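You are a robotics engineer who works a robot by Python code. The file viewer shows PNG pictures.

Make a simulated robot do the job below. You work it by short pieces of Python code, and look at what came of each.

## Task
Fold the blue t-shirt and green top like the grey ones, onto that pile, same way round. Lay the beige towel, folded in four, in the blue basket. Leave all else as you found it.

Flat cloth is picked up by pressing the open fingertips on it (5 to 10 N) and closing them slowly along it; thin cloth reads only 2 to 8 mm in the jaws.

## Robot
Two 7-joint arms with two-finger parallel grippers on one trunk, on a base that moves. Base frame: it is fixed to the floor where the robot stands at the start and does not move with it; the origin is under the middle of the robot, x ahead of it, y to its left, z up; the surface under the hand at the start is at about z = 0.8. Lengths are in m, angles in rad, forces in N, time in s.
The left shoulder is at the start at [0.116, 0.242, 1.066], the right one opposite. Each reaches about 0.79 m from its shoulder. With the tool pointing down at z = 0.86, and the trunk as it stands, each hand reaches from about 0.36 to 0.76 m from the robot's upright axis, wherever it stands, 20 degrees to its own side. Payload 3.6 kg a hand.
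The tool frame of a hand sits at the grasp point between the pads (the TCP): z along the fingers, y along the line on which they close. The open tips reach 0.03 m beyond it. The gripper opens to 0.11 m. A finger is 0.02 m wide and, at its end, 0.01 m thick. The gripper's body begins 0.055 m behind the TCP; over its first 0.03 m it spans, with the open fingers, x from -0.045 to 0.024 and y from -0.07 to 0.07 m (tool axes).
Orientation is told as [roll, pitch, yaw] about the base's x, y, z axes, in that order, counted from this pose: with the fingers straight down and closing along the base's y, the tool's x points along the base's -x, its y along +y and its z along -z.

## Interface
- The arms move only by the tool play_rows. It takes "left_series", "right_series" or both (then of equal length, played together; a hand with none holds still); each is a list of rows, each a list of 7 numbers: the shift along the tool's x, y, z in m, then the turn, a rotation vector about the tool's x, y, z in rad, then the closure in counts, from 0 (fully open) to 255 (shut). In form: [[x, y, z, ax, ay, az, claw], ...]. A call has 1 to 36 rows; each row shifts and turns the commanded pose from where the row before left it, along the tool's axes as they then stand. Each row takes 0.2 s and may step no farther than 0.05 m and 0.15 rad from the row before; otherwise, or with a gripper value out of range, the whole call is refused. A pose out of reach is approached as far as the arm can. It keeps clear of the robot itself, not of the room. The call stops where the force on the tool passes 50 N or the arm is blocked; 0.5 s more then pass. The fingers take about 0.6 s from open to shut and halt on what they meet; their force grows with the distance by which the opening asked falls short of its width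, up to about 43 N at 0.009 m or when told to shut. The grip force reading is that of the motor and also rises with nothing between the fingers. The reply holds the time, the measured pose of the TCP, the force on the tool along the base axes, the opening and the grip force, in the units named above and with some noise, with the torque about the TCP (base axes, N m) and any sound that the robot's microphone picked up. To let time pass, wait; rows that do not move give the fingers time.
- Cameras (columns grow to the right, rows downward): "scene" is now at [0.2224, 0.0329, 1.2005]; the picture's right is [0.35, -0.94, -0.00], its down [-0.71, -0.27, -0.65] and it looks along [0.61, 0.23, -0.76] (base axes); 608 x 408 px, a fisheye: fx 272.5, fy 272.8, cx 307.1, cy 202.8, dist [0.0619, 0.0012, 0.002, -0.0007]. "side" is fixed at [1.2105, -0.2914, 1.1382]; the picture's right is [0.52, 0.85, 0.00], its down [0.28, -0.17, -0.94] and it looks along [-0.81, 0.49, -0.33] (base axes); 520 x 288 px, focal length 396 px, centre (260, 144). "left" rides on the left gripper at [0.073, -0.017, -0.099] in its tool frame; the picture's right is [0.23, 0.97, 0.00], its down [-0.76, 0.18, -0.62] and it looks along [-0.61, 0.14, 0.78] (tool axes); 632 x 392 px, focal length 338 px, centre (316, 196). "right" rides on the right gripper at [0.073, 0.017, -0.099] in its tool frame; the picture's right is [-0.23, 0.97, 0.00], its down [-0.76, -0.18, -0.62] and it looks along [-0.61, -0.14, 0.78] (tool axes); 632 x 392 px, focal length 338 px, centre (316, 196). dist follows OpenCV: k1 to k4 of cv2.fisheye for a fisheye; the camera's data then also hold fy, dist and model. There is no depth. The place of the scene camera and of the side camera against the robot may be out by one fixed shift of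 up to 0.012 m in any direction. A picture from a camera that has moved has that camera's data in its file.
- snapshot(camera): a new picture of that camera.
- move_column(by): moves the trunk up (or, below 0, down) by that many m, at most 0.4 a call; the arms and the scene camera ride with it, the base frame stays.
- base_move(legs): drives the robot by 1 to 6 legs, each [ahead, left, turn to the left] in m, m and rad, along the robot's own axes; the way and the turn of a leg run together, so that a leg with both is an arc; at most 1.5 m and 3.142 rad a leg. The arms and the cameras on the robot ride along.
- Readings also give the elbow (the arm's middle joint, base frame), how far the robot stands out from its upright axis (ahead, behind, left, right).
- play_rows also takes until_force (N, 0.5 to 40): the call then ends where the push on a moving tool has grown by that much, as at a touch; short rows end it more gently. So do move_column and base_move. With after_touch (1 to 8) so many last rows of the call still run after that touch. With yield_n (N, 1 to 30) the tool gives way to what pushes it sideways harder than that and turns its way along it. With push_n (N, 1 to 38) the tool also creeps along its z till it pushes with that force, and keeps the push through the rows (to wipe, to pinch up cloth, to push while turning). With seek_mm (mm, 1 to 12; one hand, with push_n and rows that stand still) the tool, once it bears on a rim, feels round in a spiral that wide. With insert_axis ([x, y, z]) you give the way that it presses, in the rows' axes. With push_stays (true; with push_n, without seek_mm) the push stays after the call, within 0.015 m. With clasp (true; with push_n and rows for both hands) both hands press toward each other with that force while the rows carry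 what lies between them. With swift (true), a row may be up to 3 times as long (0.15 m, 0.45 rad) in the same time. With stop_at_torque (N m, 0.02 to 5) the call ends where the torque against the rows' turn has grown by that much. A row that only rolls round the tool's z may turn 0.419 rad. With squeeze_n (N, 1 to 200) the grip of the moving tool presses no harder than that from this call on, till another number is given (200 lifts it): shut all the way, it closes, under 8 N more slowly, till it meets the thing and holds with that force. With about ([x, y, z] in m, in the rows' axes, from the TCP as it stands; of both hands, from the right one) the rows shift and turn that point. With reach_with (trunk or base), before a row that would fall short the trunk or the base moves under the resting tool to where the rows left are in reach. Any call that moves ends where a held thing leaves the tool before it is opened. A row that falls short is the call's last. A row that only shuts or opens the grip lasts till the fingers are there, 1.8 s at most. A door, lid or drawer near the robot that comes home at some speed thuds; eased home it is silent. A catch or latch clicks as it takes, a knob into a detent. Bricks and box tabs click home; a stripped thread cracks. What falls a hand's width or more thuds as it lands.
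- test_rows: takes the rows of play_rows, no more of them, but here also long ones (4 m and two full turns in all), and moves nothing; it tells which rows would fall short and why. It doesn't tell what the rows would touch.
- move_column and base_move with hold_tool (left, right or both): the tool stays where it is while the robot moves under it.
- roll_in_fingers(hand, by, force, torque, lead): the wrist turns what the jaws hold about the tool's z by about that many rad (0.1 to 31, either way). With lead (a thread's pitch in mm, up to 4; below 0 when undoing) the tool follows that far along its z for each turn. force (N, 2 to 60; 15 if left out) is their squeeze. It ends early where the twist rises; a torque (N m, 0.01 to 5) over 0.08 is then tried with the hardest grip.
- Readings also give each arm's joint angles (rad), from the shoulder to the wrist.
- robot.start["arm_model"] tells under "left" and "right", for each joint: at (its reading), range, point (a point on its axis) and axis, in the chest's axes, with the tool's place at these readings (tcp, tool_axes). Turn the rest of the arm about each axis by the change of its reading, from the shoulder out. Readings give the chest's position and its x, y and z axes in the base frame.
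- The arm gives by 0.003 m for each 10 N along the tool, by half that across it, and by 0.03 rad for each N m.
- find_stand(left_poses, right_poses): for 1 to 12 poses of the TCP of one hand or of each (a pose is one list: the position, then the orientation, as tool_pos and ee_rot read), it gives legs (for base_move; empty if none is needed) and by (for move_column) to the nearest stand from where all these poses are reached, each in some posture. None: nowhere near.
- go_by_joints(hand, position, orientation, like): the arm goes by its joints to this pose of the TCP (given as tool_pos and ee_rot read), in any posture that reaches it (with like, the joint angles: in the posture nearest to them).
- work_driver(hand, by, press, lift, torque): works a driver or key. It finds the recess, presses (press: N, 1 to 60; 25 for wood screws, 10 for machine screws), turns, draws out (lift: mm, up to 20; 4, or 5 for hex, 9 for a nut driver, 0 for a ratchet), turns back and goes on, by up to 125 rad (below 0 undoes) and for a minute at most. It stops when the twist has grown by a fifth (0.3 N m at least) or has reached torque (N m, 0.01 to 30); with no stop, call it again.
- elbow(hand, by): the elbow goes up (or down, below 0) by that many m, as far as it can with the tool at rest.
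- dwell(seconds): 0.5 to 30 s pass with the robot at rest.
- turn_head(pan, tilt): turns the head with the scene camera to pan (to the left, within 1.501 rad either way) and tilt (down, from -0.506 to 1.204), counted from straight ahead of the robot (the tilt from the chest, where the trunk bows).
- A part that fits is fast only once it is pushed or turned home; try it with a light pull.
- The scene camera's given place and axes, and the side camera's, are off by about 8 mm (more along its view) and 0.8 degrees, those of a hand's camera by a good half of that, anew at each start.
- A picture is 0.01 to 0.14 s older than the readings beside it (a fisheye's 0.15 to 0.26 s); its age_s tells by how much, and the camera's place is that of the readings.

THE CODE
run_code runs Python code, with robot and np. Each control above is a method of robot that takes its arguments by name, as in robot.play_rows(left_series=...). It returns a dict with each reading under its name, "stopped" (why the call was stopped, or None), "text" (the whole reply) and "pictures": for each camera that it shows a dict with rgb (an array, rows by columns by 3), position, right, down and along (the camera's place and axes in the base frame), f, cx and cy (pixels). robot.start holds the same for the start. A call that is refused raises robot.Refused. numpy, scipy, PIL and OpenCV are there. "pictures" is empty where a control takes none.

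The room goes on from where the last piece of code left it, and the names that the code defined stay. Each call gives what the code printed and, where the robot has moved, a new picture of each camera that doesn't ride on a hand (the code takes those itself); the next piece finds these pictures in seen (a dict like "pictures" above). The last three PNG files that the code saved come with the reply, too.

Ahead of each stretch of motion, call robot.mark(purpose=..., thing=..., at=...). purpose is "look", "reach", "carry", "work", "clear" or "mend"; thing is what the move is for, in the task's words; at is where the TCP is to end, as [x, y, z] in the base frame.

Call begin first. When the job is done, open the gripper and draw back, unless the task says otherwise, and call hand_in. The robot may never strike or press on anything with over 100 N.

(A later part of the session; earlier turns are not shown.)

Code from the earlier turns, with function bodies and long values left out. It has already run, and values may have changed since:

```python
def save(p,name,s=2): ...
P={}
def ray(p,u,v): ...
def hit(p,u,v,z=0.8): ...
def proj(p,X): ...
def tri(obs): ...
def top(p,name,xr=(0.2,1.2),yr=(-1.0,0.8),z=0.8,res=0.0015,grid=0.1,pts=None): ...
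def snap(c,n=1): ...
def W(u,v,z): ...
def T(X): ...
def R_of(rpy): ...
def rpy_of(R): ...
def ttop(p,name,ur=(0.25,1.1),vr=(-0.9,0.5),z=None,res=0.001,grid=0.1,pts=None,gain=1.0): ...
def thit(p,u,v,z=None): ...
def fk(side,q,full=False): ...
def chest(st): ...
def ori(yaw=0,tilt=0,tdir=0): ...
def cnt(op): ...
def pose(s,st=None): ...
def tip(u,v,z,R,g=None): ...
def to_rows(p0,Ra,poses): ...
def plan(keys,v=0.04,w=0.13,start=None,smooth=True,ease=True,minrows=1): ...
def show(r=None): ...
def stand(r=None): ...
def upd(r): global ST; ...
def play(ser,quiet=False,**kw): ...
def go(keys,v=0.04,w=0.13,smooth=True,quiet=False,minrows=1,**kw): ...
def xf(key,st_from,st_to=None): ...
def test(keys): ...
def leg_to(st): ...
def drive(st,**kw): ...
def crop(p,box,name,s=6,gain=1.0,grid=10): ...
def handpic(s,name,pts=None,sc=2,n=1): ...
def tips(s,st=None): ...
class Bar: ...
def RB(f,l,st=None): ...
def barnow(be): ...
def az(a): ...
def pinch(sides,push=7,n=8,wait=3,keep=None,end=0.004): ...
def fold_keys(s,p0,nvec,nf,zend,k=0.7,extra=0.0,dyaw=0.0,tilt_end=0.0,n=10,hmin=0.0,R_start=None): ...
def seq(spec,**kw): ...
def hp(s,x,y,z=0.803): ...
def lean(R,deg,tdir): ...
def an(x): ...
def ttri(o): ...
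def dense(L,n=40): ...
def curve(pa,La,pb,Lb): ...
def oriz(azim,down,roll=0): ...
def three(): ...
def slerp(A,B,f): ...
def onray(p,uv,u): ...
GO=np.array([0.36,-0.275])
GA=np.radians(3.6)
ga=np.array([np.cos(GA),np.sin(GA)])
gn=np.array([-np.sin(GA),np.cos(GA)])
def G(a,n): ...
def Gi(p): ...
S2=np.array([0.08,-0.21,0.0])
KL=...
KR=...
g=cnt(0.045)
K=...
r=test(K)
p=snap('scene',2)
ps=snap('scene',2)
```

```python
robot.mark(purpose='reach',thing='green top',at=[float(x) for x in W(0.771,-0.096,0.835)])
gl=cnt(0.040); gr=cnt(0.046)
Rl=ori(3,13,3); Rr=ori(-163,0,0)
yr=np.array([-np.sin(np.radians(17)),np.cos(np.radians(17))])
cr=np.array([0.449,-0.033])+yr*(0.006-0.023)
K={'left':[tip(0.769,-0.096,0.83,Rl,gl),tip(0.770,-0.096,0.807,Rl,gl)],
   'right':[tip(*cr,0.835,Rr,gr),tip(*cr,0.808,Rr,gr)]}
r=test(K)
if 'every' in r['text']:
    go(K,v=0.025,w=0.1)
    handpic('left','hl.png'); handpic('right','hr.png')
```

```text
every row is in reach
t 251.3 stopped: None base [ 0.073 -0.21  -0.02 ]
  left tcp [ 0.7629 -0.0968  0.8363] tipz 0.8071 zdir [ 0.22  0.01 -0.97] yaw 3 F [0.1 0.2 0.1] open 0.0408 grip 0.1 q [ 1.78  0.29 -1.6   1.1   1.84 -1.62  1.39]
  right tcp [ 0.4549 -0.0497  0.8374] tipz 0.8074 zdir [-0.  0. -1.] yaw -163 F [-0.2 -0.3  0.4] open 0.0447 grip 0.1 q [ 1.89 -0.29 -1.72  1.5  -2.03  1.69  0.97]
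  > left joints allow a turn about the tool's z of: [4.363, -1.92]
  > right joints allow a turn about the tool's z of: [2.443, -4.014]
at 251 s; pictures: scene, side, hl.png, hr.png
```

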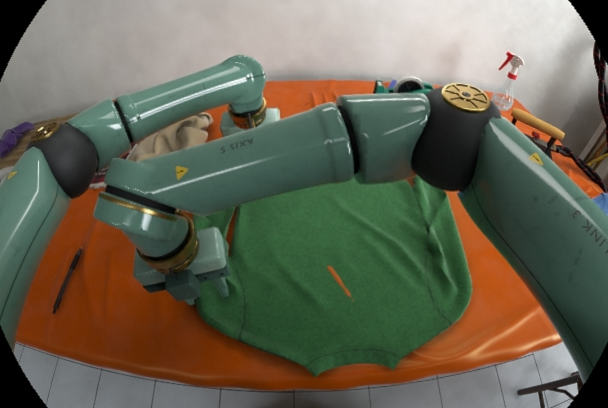

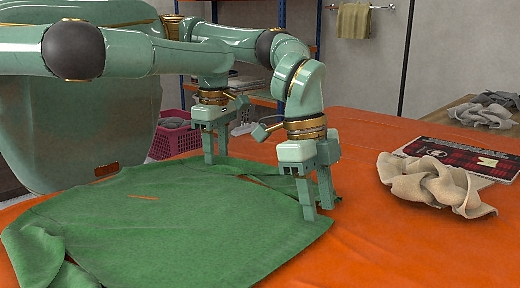

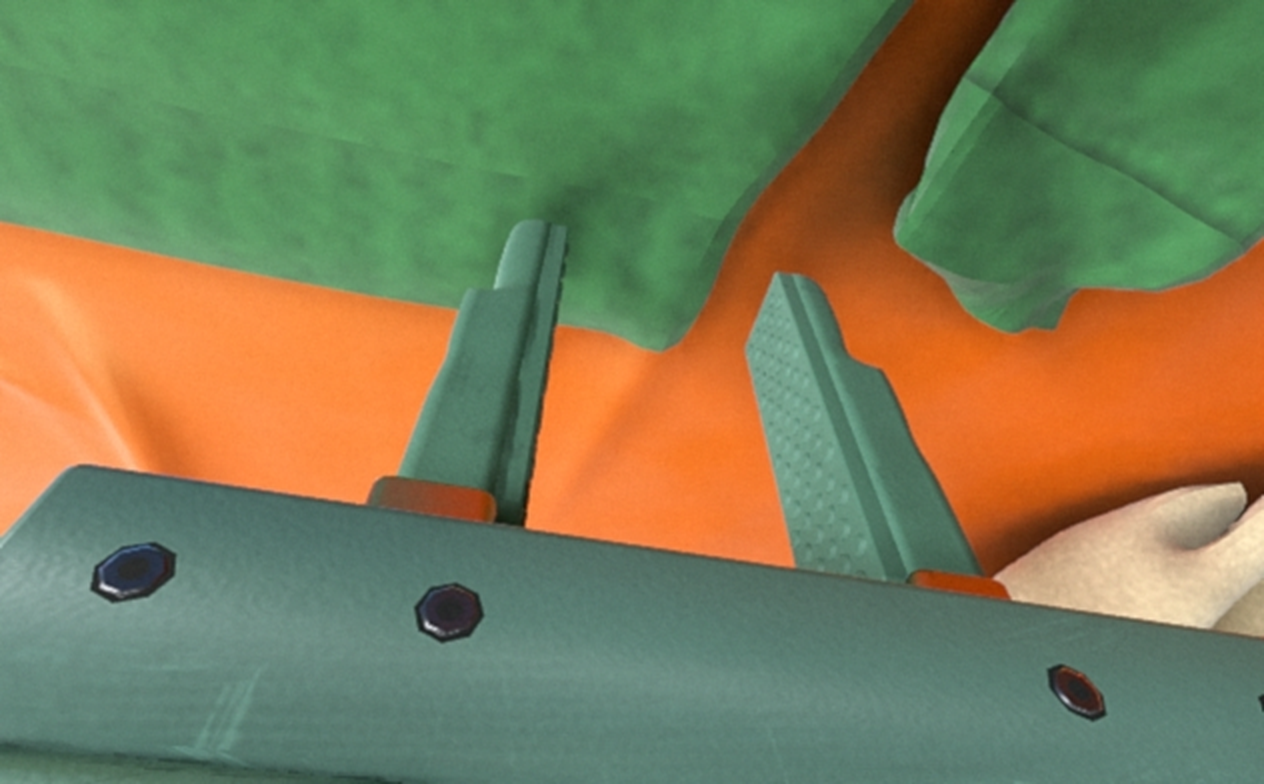

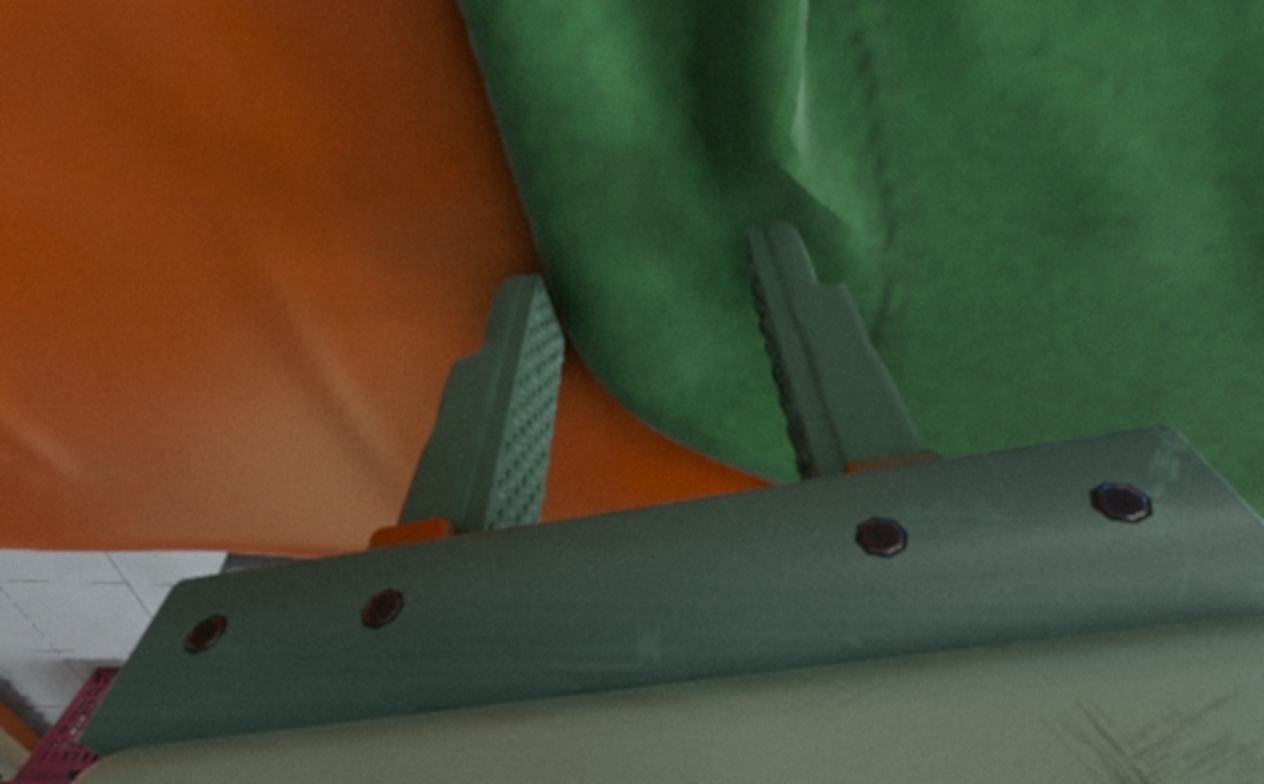

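```python
r=pinch(['left','right'],keep={'left':-1,'right':1},wait=4)
print(tips('left'),tips('right'),Gi(tips('left')),Gi(tips('right')))
handpic('left','hl.png'); handpic('right','hr.png')
p=snap('side'); save(p,'sd.png')
```

```text
t 254.0 stopped: None base [ 0.073 -0.21  -0.02 ]
  left tcp [ 0.7672 -0.1129  0.8271] tipz 0.7979 zdir [ 0.23  0.02 -0.97] yaw 3 F [-0.6  3.1  7.3] open 0.0036 grip 6.0 q [ 1.76  0.22 -1.6   1.03  1.82 -1.61  1.37]
  right tcp [ 0.4599 -0.0685  0.8287] tipz 0.7987 zdir [ 0.  0. -1.] yaw -163 F [-1.1  2.3  6.6] open 0.004 grip 43.1 q [ 1.87 -0.23 -1.74  1.57 -2.05  1.67  0.99]
  > left joints allow a turn about the tool's z of: [4.363, -1.745]
  > right joints allow a turn about the tool's z of: [2.443, -4.014]
[ 0.774  -0.1125  0.7979] [ 0.46   -0.0684  0.7987] [0.4234 0.1362] [0.1128 0.1999]
at 254 s; pictures: scene, side, hl.png, hr.png, sd.png
```

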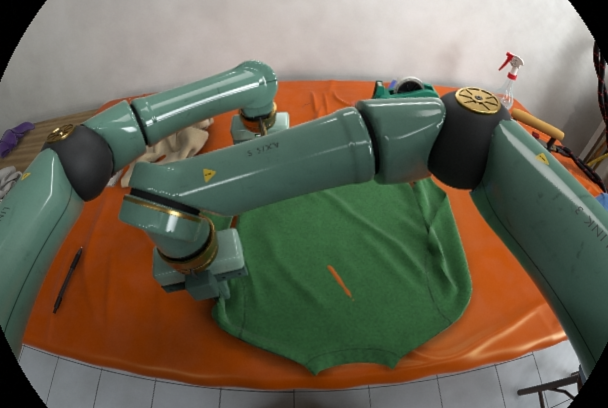

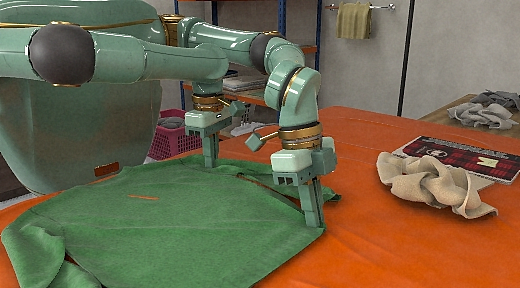

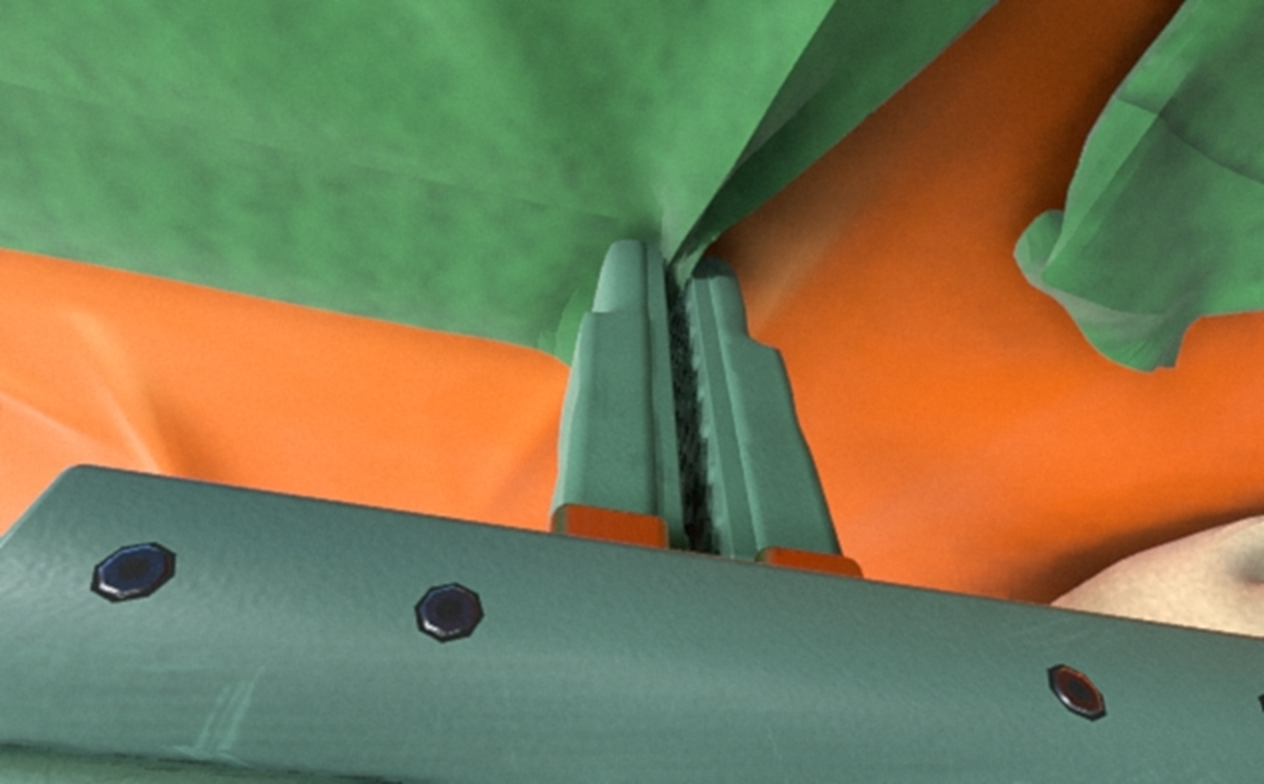

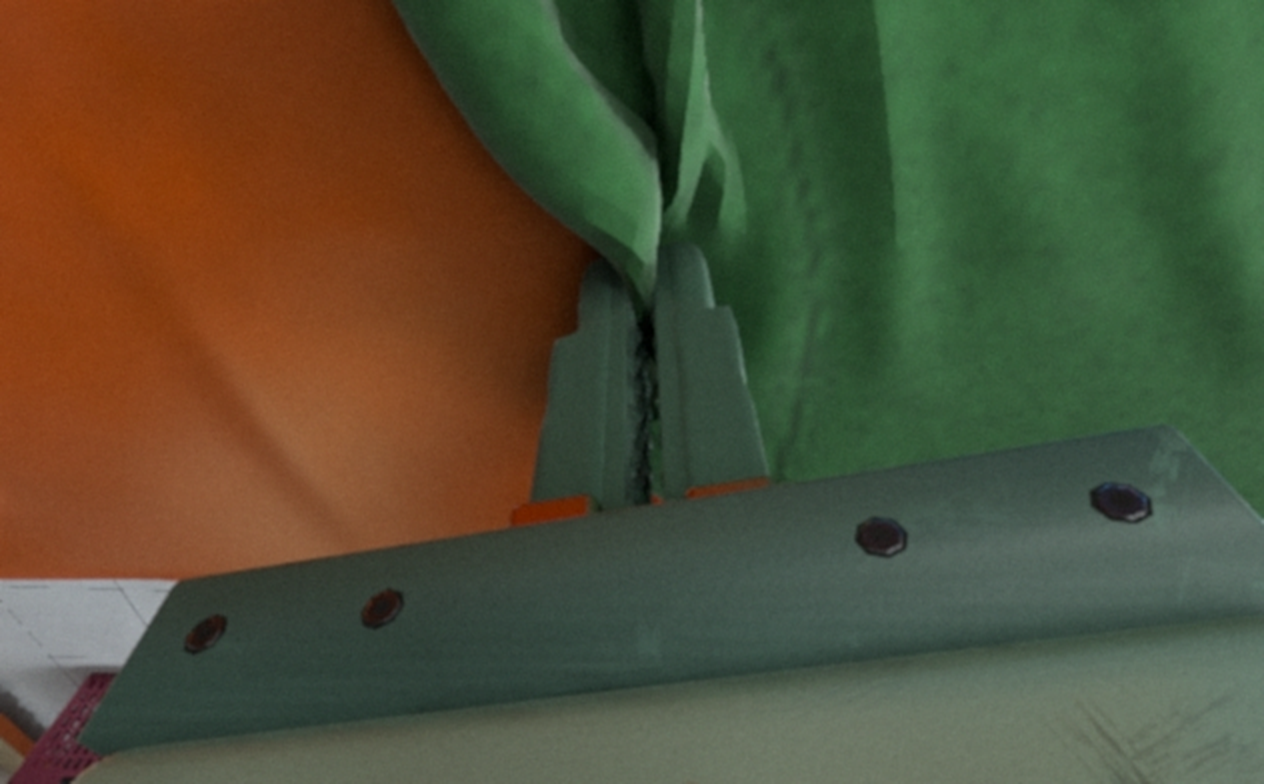

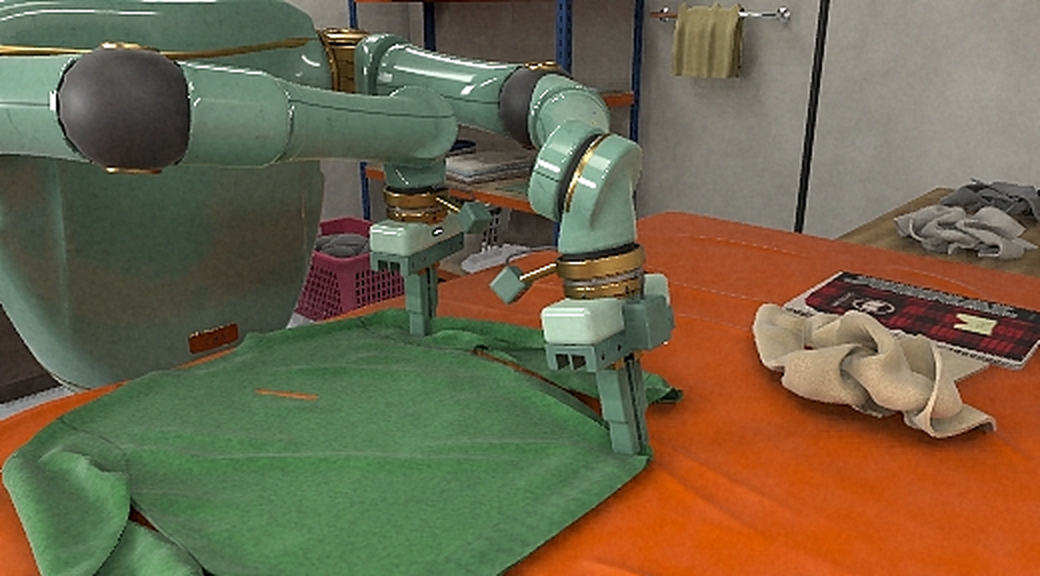

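```python
def relean(keys,deg,tdir):
    out=[]; n=len(keys)
    for i,(p_,R_,g_) in enumerate(keys):
        t=T(p_+0.03*R_[:,2]); out.append(tip(*t,lean(R_,deg*(i+1)/n,tdir),g_))
    return out
KL=relean(fold_keys('left',tips('left'),gn,GO@gn+0.098,0.818,k=0.85,tilt_end=6),9,0)
KR=fold_keys('right',tips('right'),gn,GO@gn+0.090,0.826,k=0.72,dyaw=-25,tilt_end=25)
K={'left':KL,'right':KR}
r=test(K)
if 'every' in r['text']:
    robot.mark(purpose='work',thing='green top',at=[float(x) for x in KR[-1][0]])
    go(K,v=0.022,w=0.1)
    print(Gi(tips('left')),Gi(tips('right')))
    p=snap('scene',2); save(p,'sc.png'); handpic('left','hl.png')
    p=snap('side'); save(p,'sd.png')
```

```text
every row is in reach
t 257.9 stopped: None base [ 0.073 -0.21  -0.02 ]
  left tcp [ 0.7679 -0.1938  0.8422] tipz 0.8145 zdir [ 0.36  0.12 -0.92] yaw 4 F [-0.1 -0.1  0.1] open 0.0035 grip 4.8 q [ 1.8  -0.01 -1.66  0.94  1.69 -1.62  1.54]
  right tcp [ 0.4755 -0.3019  0.8505] tipz 0.8233 zdir [-0.03  0.42 -0.91] yaw 171 F [-0.2  0.1  1.1] open 0.0039 grip 42.9 q [ 1.63  0.84 -1.48  2.31 -2.05  1.4   1.19]
  > left joints allow a turn about the tool's z of: [4.538, -1.396]
  > right joints allow a turn about the tool's z of: [2.443, -4.363]
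[0.4233 0.0582] [ 0.1136 -0.0214]
at 258 s; pictures: scene, side, sc.png, hl.png, sd.png
```

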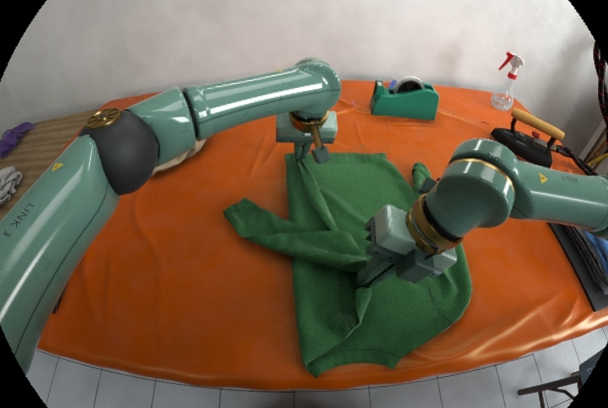

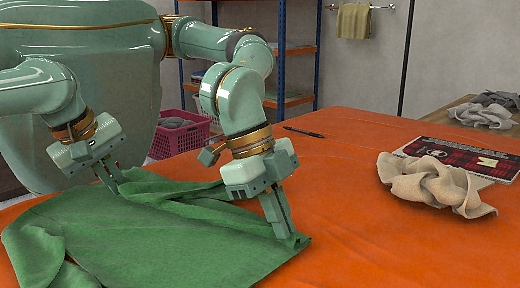

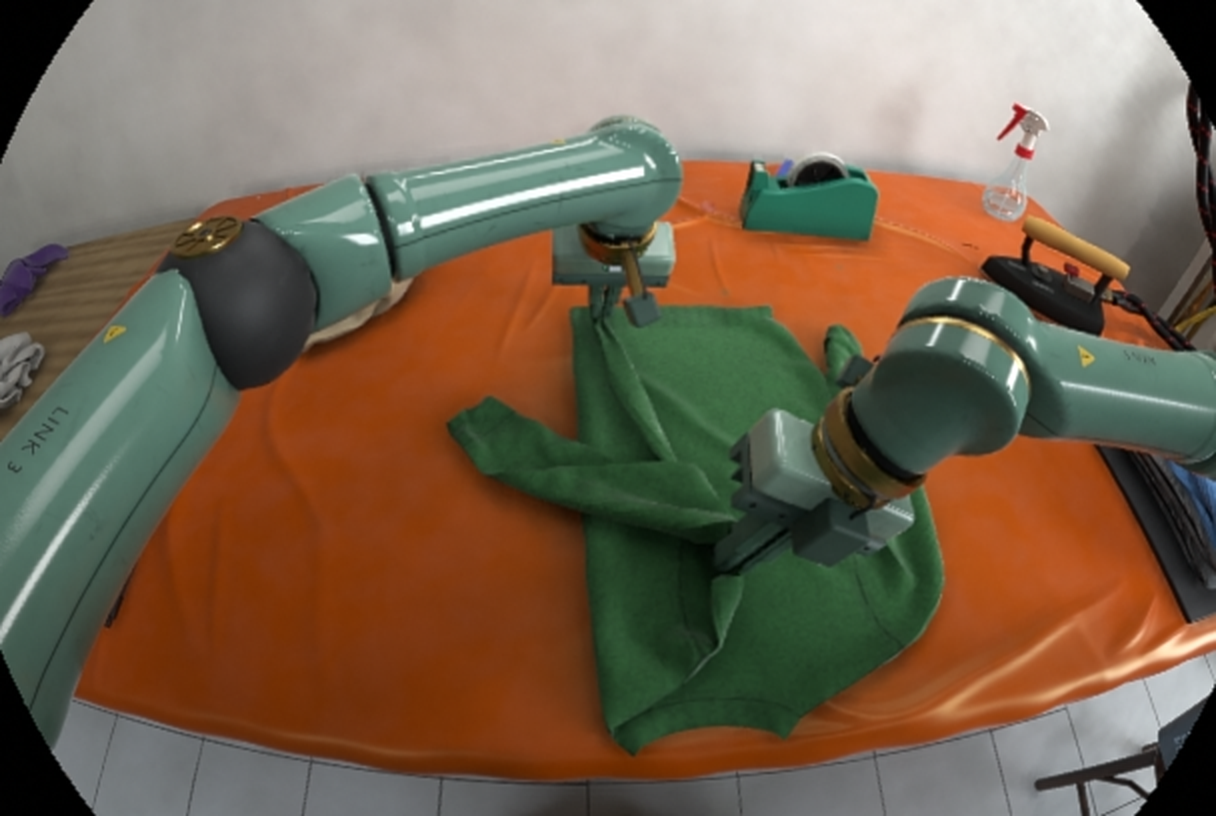

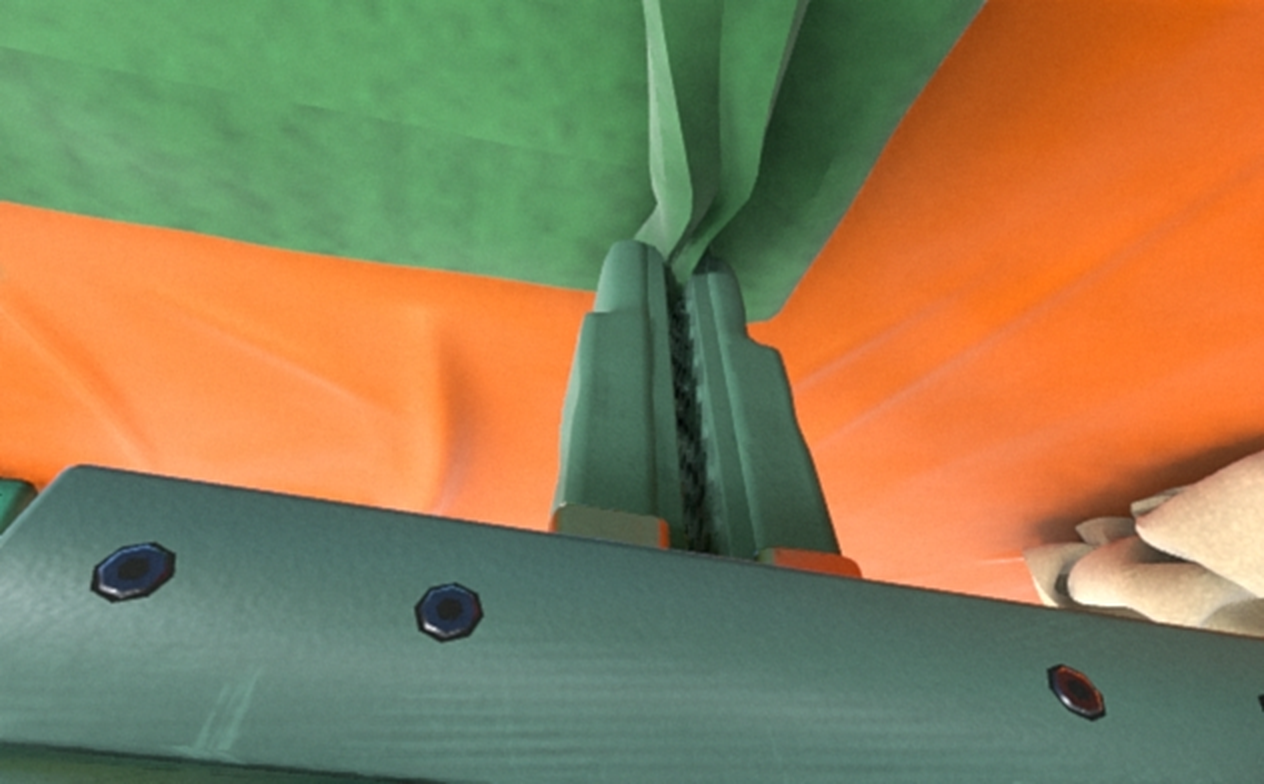

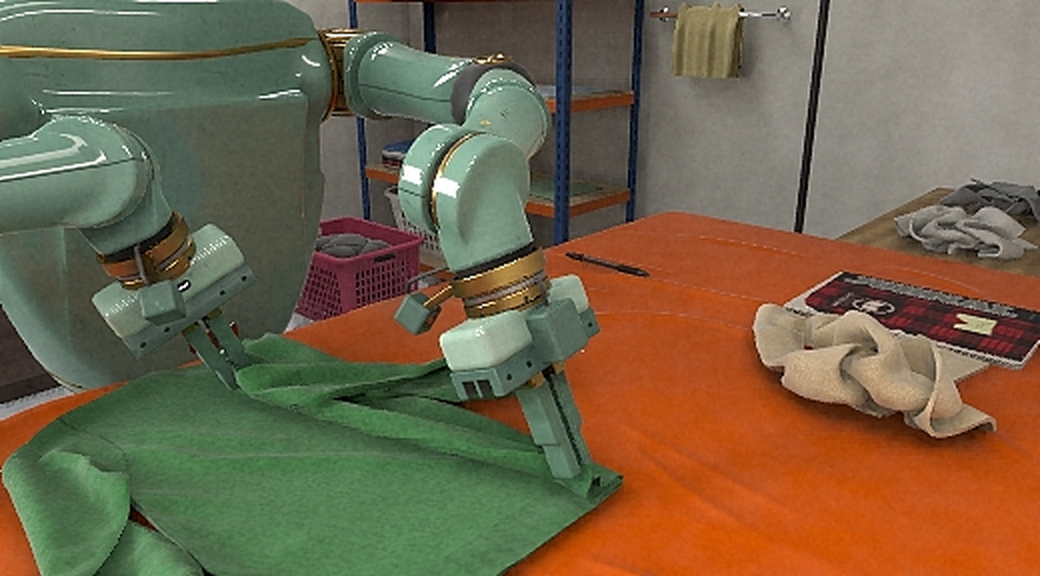

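```python
ps=snap('scene',3); P['g1']=ps
ttop(ps,'tt.png',ur=(0.3,0.9),vr=(-0.6,0.1),res=0.0007,z=0.804)
for nm,(x,y) in dict(c_hem=(571,309),c1=(578,430),c2=(584,520),c3=(592,620),c4=(607,725),colL=(633,753),colR=(790,738),hR=(771,309),cuffA=(447,425),cuffB=(490,397),cuffC=(487,475),cuffD=(520,415)).items():
    q=thit(ps,x/2-.25,y/2-.25,0.804); print(nm,q.round(3),Gi(q).round(3))
handpic('right','hr.png')
```

```text
c_hem [ 0.804 -0.161  0.804] [0.451 0.086]
c1 [ 0.625 -0.177  0.804] [0.271 0.082]
c2 [ 0.53  -0.185  0.804] [0.175 0.079]
c3 [ 0.444 -0.193  0.804] [0.089 0.076]
c4 [ 0.366 -0.205  0.804] [0.011 0.07 ]
colL [ 0.347 -0.222  0.804] [-0.01   0.054]
colR [ 0.351 -0.331  0.804] [-0.012 -0.055]
hR [ 0.807 -0.397  0.804] [ 0.439 -0.15 ]
cuffA [ 0.631 -0.05   0.804] [0.285 0.208]
cuffB [ 0.667 -0.087  0.804] [0.318 0.168]
cuffC [ 0.574 -0.098  0.804] [0.225 0.164]
cuffD [ 0.644 -0.12   0.804] [0.293 0.137]
at 258 s; pictures: tt.png, hr.png
```

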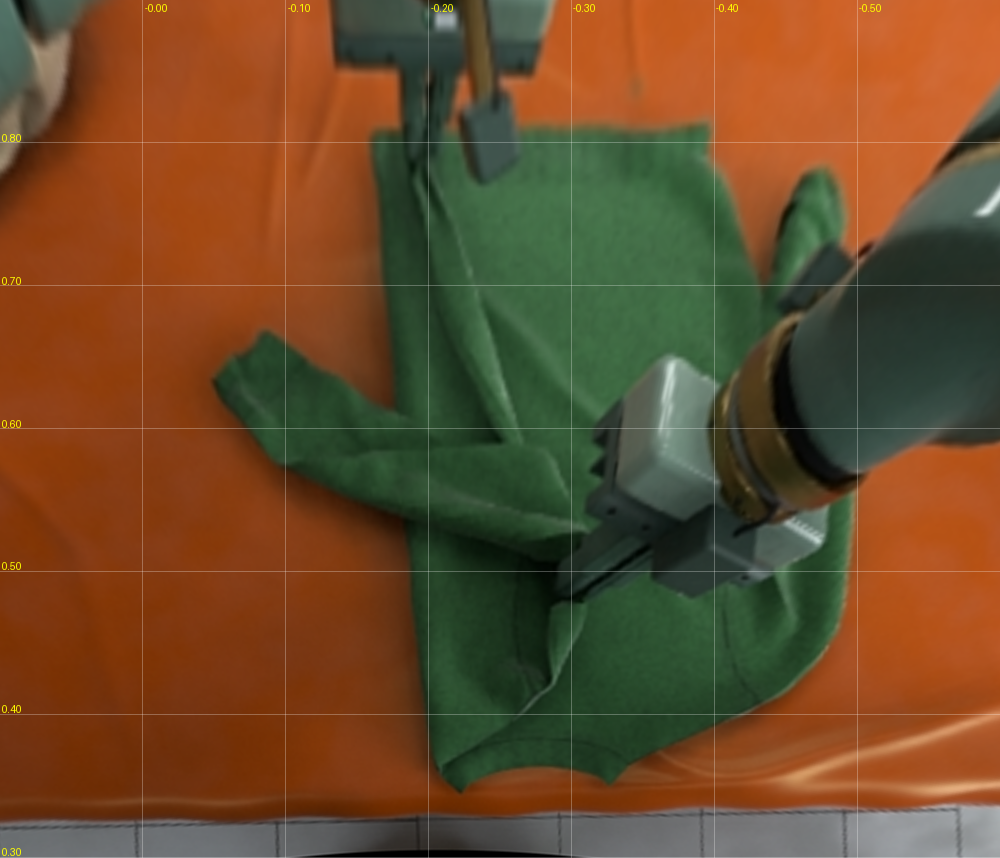

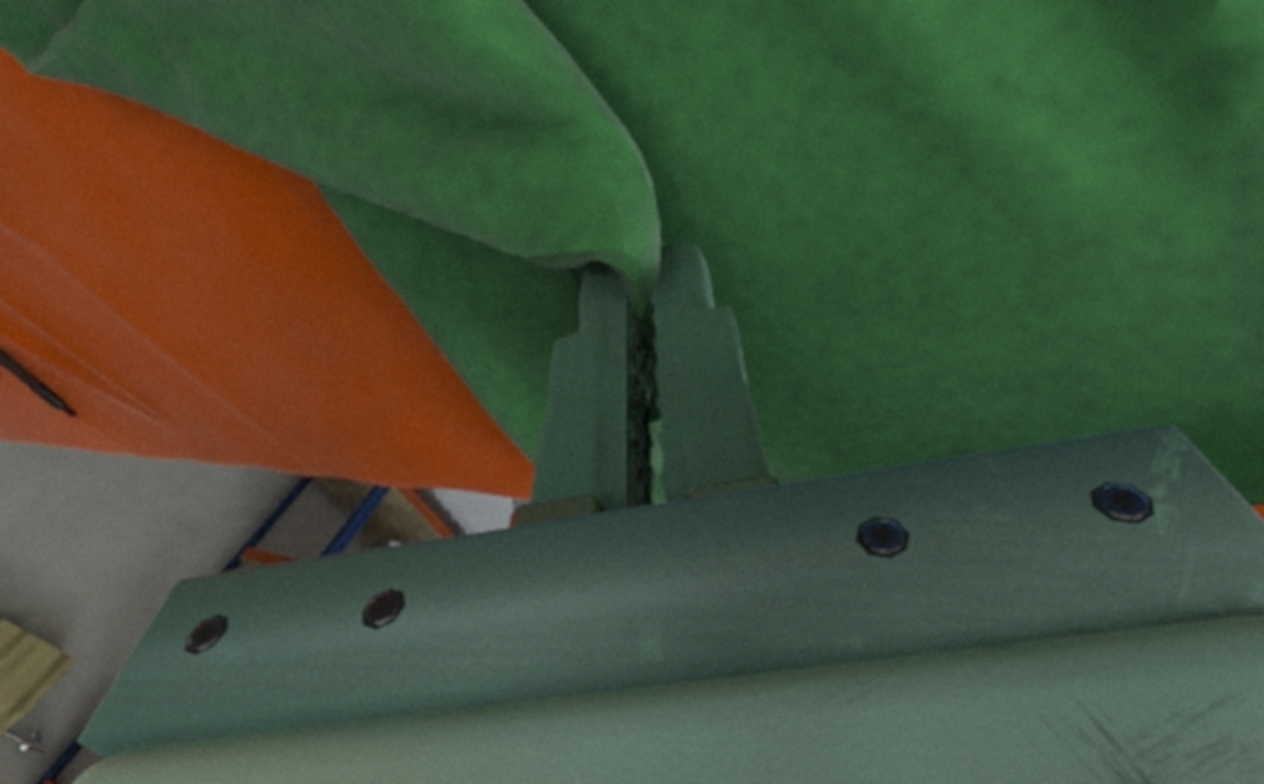

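```python
robot.mark(purpose='clear',thing='green top',at=[float(x) for x in W(0.78,-0.23,0.87)])
Rn=pose('left')[1]; a0,n0=Gi(tips('left')); g=cnt(0.018)
Rb=lean(Rn,3,0)
S=[tip(*G(a0,n0),0.811,Rn,255),tip(*G(a0,n0-0.004),0.811,Rn,g),tip(*G(a0,n0-0.006),0.811,Rn,g),tip(*G(a0,n0-0.024),0.811,Rb,g),tip(*G(a0,n0-0.044),0.812,Rb,g),tip(*G(a0,n0-0.05),0.83,Rb,g)]
K={'left':[tip(*G(a0-0.01,n0-0.03),0.875,Rb,g),tip(0.68,-0.12,0.89,ori(-25,8,0),cnt(0.04)),tip(0.640,-0.078,0.862,ori(-42,0,0),cnt(0.042))]}
r=test({'left':S+K['left']})
if 'every' in r['text']:
    seq({'left':S},quiet=True)
    robot.mark(purpose='reach',thing='green top',at=[float(x) for x in W(0.64,-0.078,0.89)])
    go(K,v=0.04,w=0.14)
    p=snap('scene',2); save(p,'sc.png'); handpic('left','hl.png',[(0.631,-0.05,0.804),(0.667,-0.087,0.804)])
    p=snap('side'); save(p,'sd.png')
```

```text
every row is in reach
t 261.9 stopped: None base [ 0.073 -0.21  -0.02 ]
  left tcp [ 0.6404 -0.077   0.8923] tipz 0.8623 zdir [ 0. -0. -1.] yaw -42 F [ 0.2 -0.3  0.2] open 0.0425 grip 0.1 q [ 1.85  0.53 -1.52  1.62  2.23 -1.99  1.01]
  right tcp [ 0.4754 -0.3018  0.8506] tipz 0.8234 zdir [-0.03  0.42 -0.91] yaw 171 F [0.  0.6 1.3] open 0.0039 grip 43.1 q [ 1.63  0.84 -1.48  2.31 -2.05  1.4   1.19]
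  > left joints allow a turn about the tool's z of: [4.538, -2.618]
at 262 s; pictures: scene, side, sc.png, hl.png, sd.png
```

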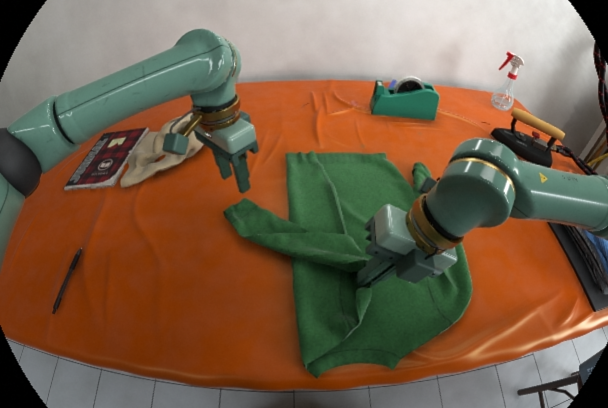

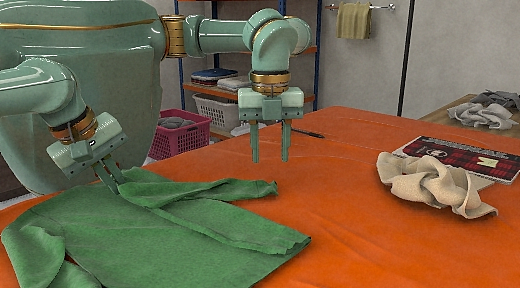

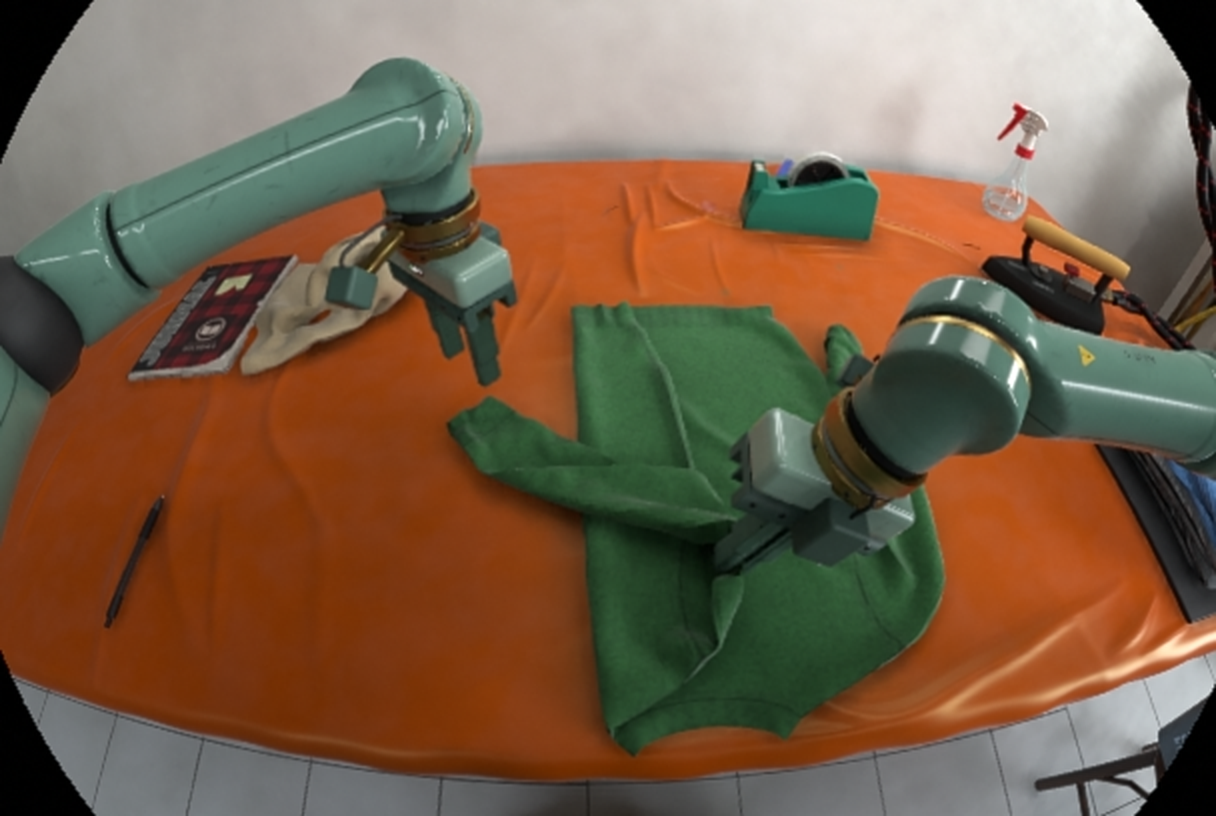

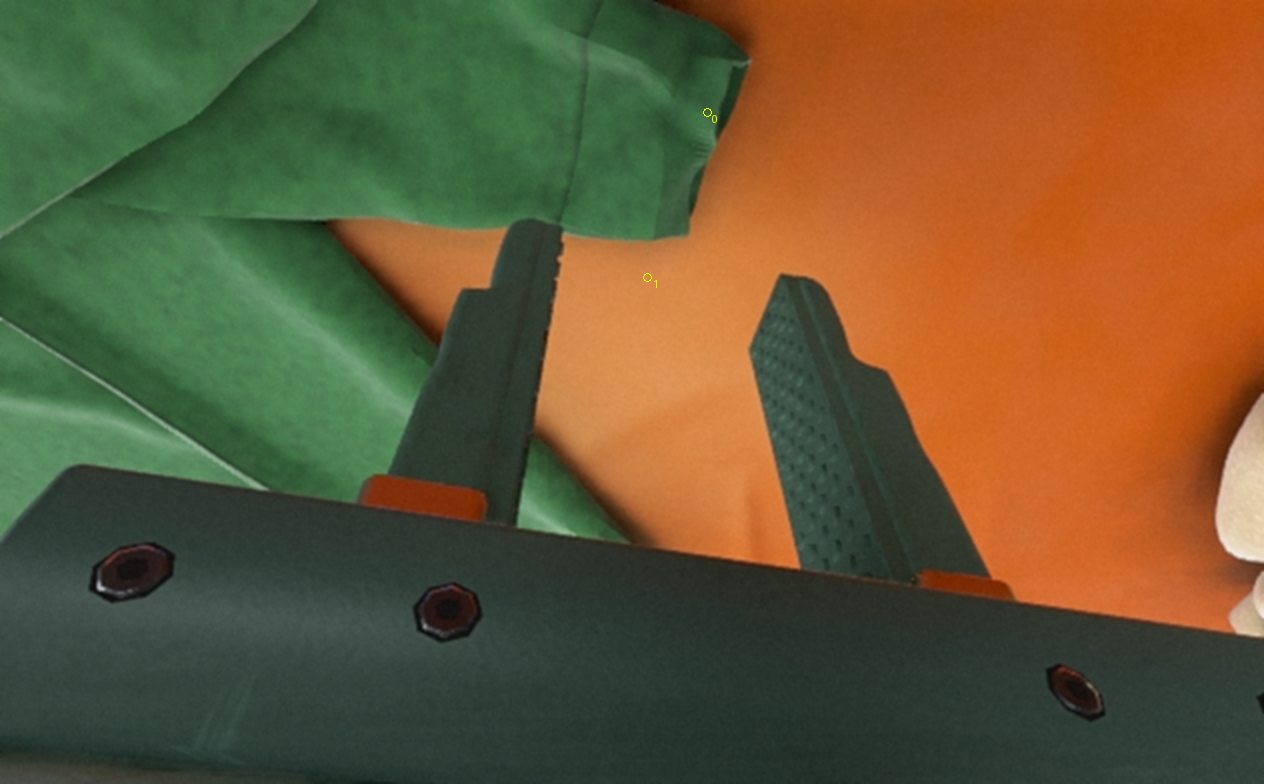

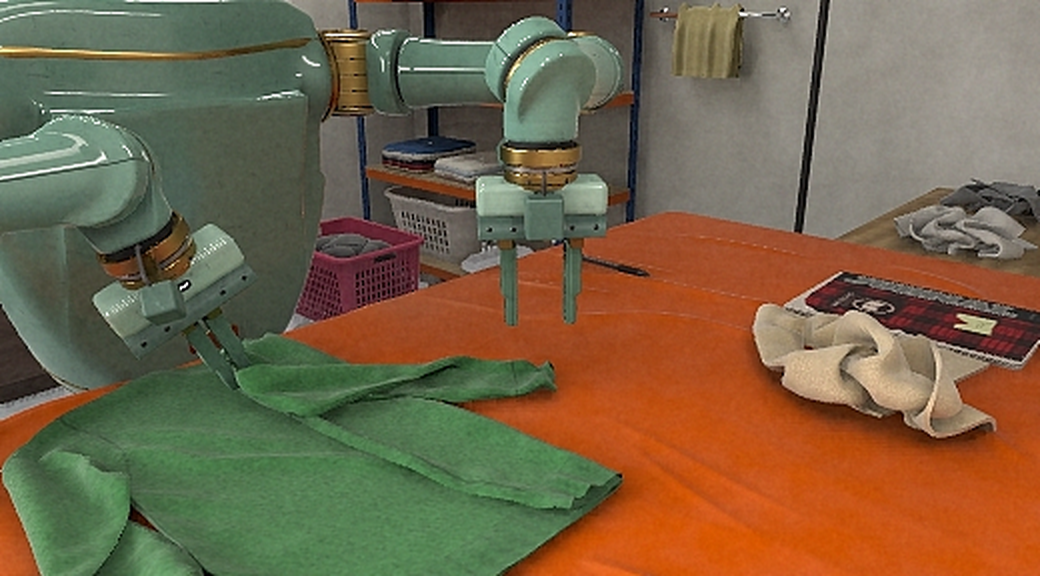

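```python
c1=hp('left',748,62,0.808); c2=hp('left',689,234,0.808); print(c1,c2)
e=(c2-c1)[:2]; e/=np.linalg.norm(e); nn=np.array([-e[1],e[0]]); 
if nn[1]<0: nn=-nn
print(np.degrees(np.arctan2(nn[1],nn[0])))
yaw=np.degrees(np.arctan2(nn[1],nn[0]))-90
cc=(c1+c2)[:2]/2+nn*(0.007-0.021)
K={'left':[tip(*cc,0.835,ori(yaw),cnt(0.042)),tip(*cc,0.807,ori(yaw),cnt(0.042))]}
r=test(K)
if 'every' in r['text']:
    robot.mark(purpose='reach',thing='green top',at=[float(x) for x in K['left'][-1][0]])
    go(K,v=0.025,w=0.1,quiet=True)
    handpic('left','hl0.png')
    r=pinch(['left'],keep={'left':-1},wait=4)
    handpic('left','hl.png'); print(tips('left'),Gi(tips('left')),tips('right'))
```

```text
[ 0.6238 -0.0357  0.808 ] [ 0.6584 -0.0687  0.808 ]
46.40492113349643
every row is in reach
t 266.1 stopped: None base [ 0.073 -0.21  -0.02 ]
  left tcp [ 0.6192 -0.0759  0.8272] tipz 0.7972 zdir [ 0.  0. -1.] yaw -44 F [2.3 1.7 6.4] open 0.0027 grip 43.0 q [ 1.71  0.56 -1.53  1.71  2.05 -1.88  0.99]
  right tcp [ 0.4756 -0.3017  0.851 ] tipz 0.8238 zdir [-0.03  0.42 -0.91] yaw 171 F [-0.2  0.4  1.1] open 0.0039 grip 43.3 q [ 1.63  0.84 -1.48  2.31 -2.05  1.4   1.19]
  > left joints allow a turn about the tool's z of: [4.363, -2.618]
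[ 0.6193 -0.0758  0.7972] [0.2713 0.1825] [ 0.4748 -0.2891  0.8238]
at 266 s; pictures: scene, side, hl0.png, hl.png
```

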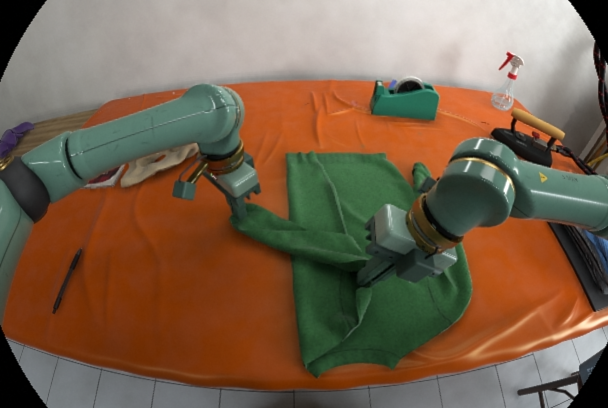

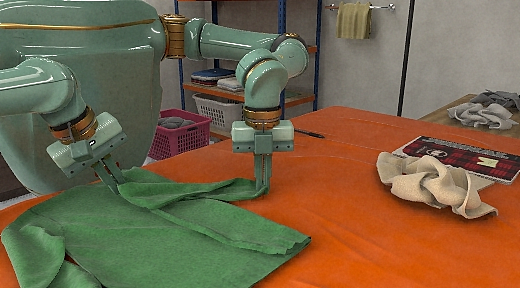

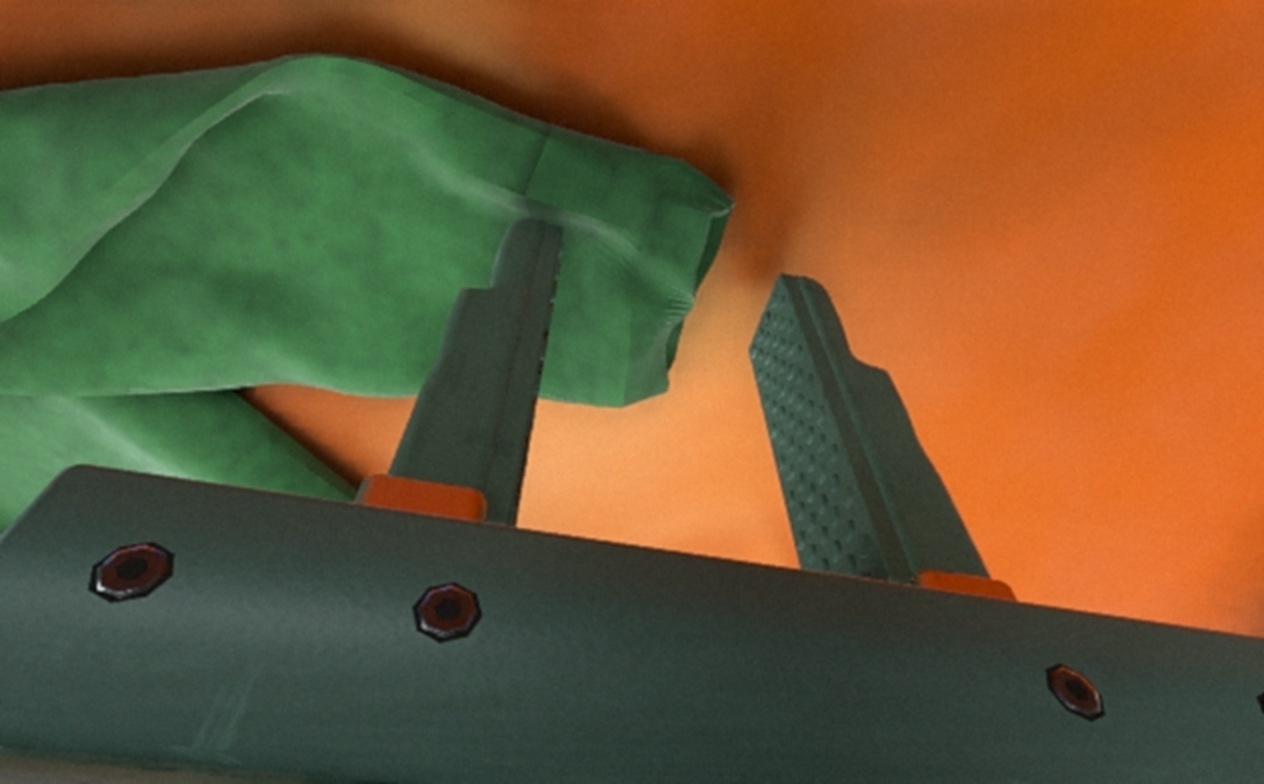

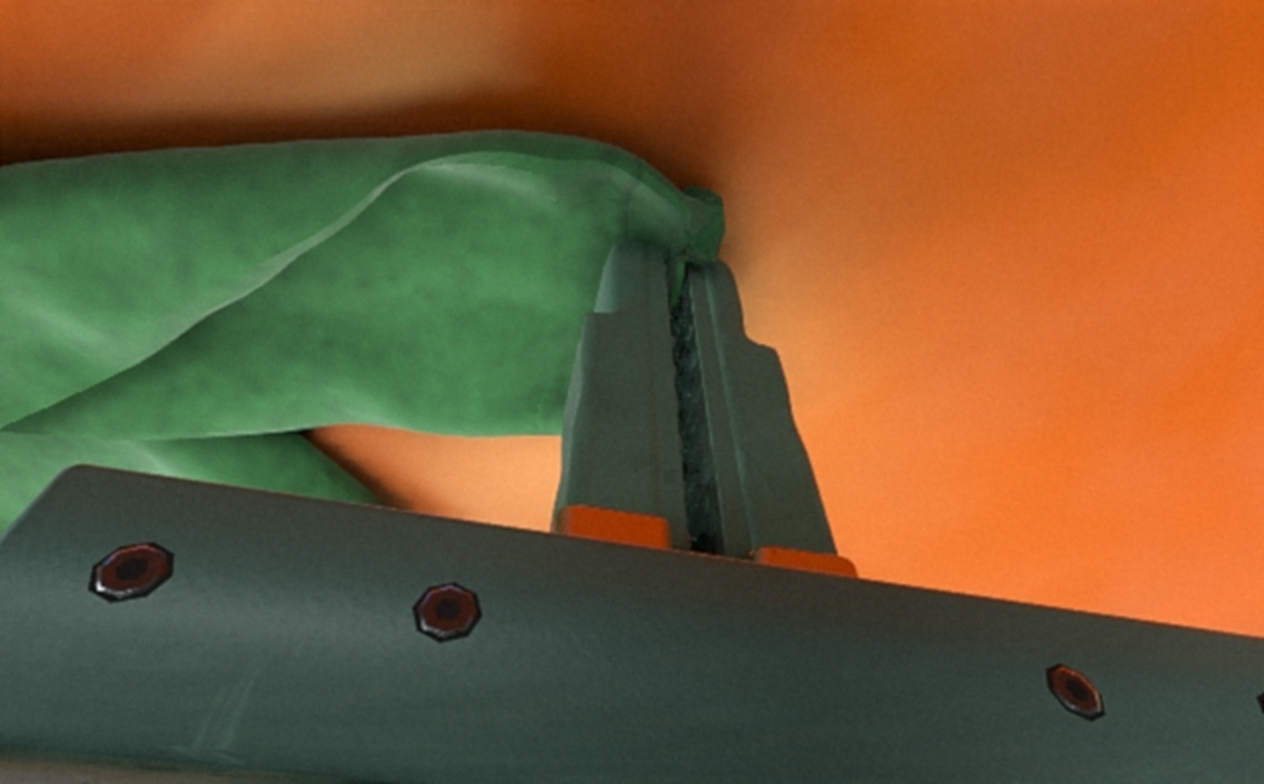

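```python
tr=tips('right')
def sw(azd,z,Rr,yaw,tl):
    h=np.sqrt(Rr**2-(z-tr[2])**2); a=np.radians(azd)
    return tip(tr[0]+h*np.cos(a),tr[1]+h*np.sin(a),z,ori(yaw,tl,0))
K={'left':[sw(54,0.85,0.26,-46,0),sw(45,0.90,0.263,-55,0),sw(30,0.915,0.265,-70,0),sw(19,0.88,0.266,-82,2),sw(17,0.822,0.266,-86,5)]}
r=test(K)
if 'every' in r['text']:
    robot.mark(purpose='work',thing='green top',at=[float(x) for x in K['left'][-1][0]])
    go(K,v=0.025,w=0.12)
    print(Gi(tips('left')))
    p=snap('scene',2); save(p,'sc.png'); handpic('left','hl.png')
    p=snap('side'); save(p,'sd.png')
```

```text
every row is in reach
t 269.4 stopped: None base [ 0.073 -0.21  -0.02 ]
  left tcp [ 0.7253 -0.2128  0.848 ] tipz 0.8181 zdir [ 0.08  0.01 -1.  ] yaw -86 F [ 0.3 -0.1  0.2] open 0.0025 grip 42.7 q [ 1.71 -0.04 -1.37  0.86  1.89 -1.93  0.  ]
  right tcp [ 0.4758 -0.3019  0.851 ] tipz 0.8238 zdir [-0.03  0.42 -0.91] yaw 171 F [-0.1  0.3  1.1] open 0.0039 grip 43.1 q [ 1.63  0.84 -1.48  2.31 -2.05  1.4   1.19]
  > left joints allow a turn about the tool's z of: [2.967, -3.142]
[0.3709 0.0392]
at 269 s; pictures: scene, side, sc.png, hl.png, sd.png
```

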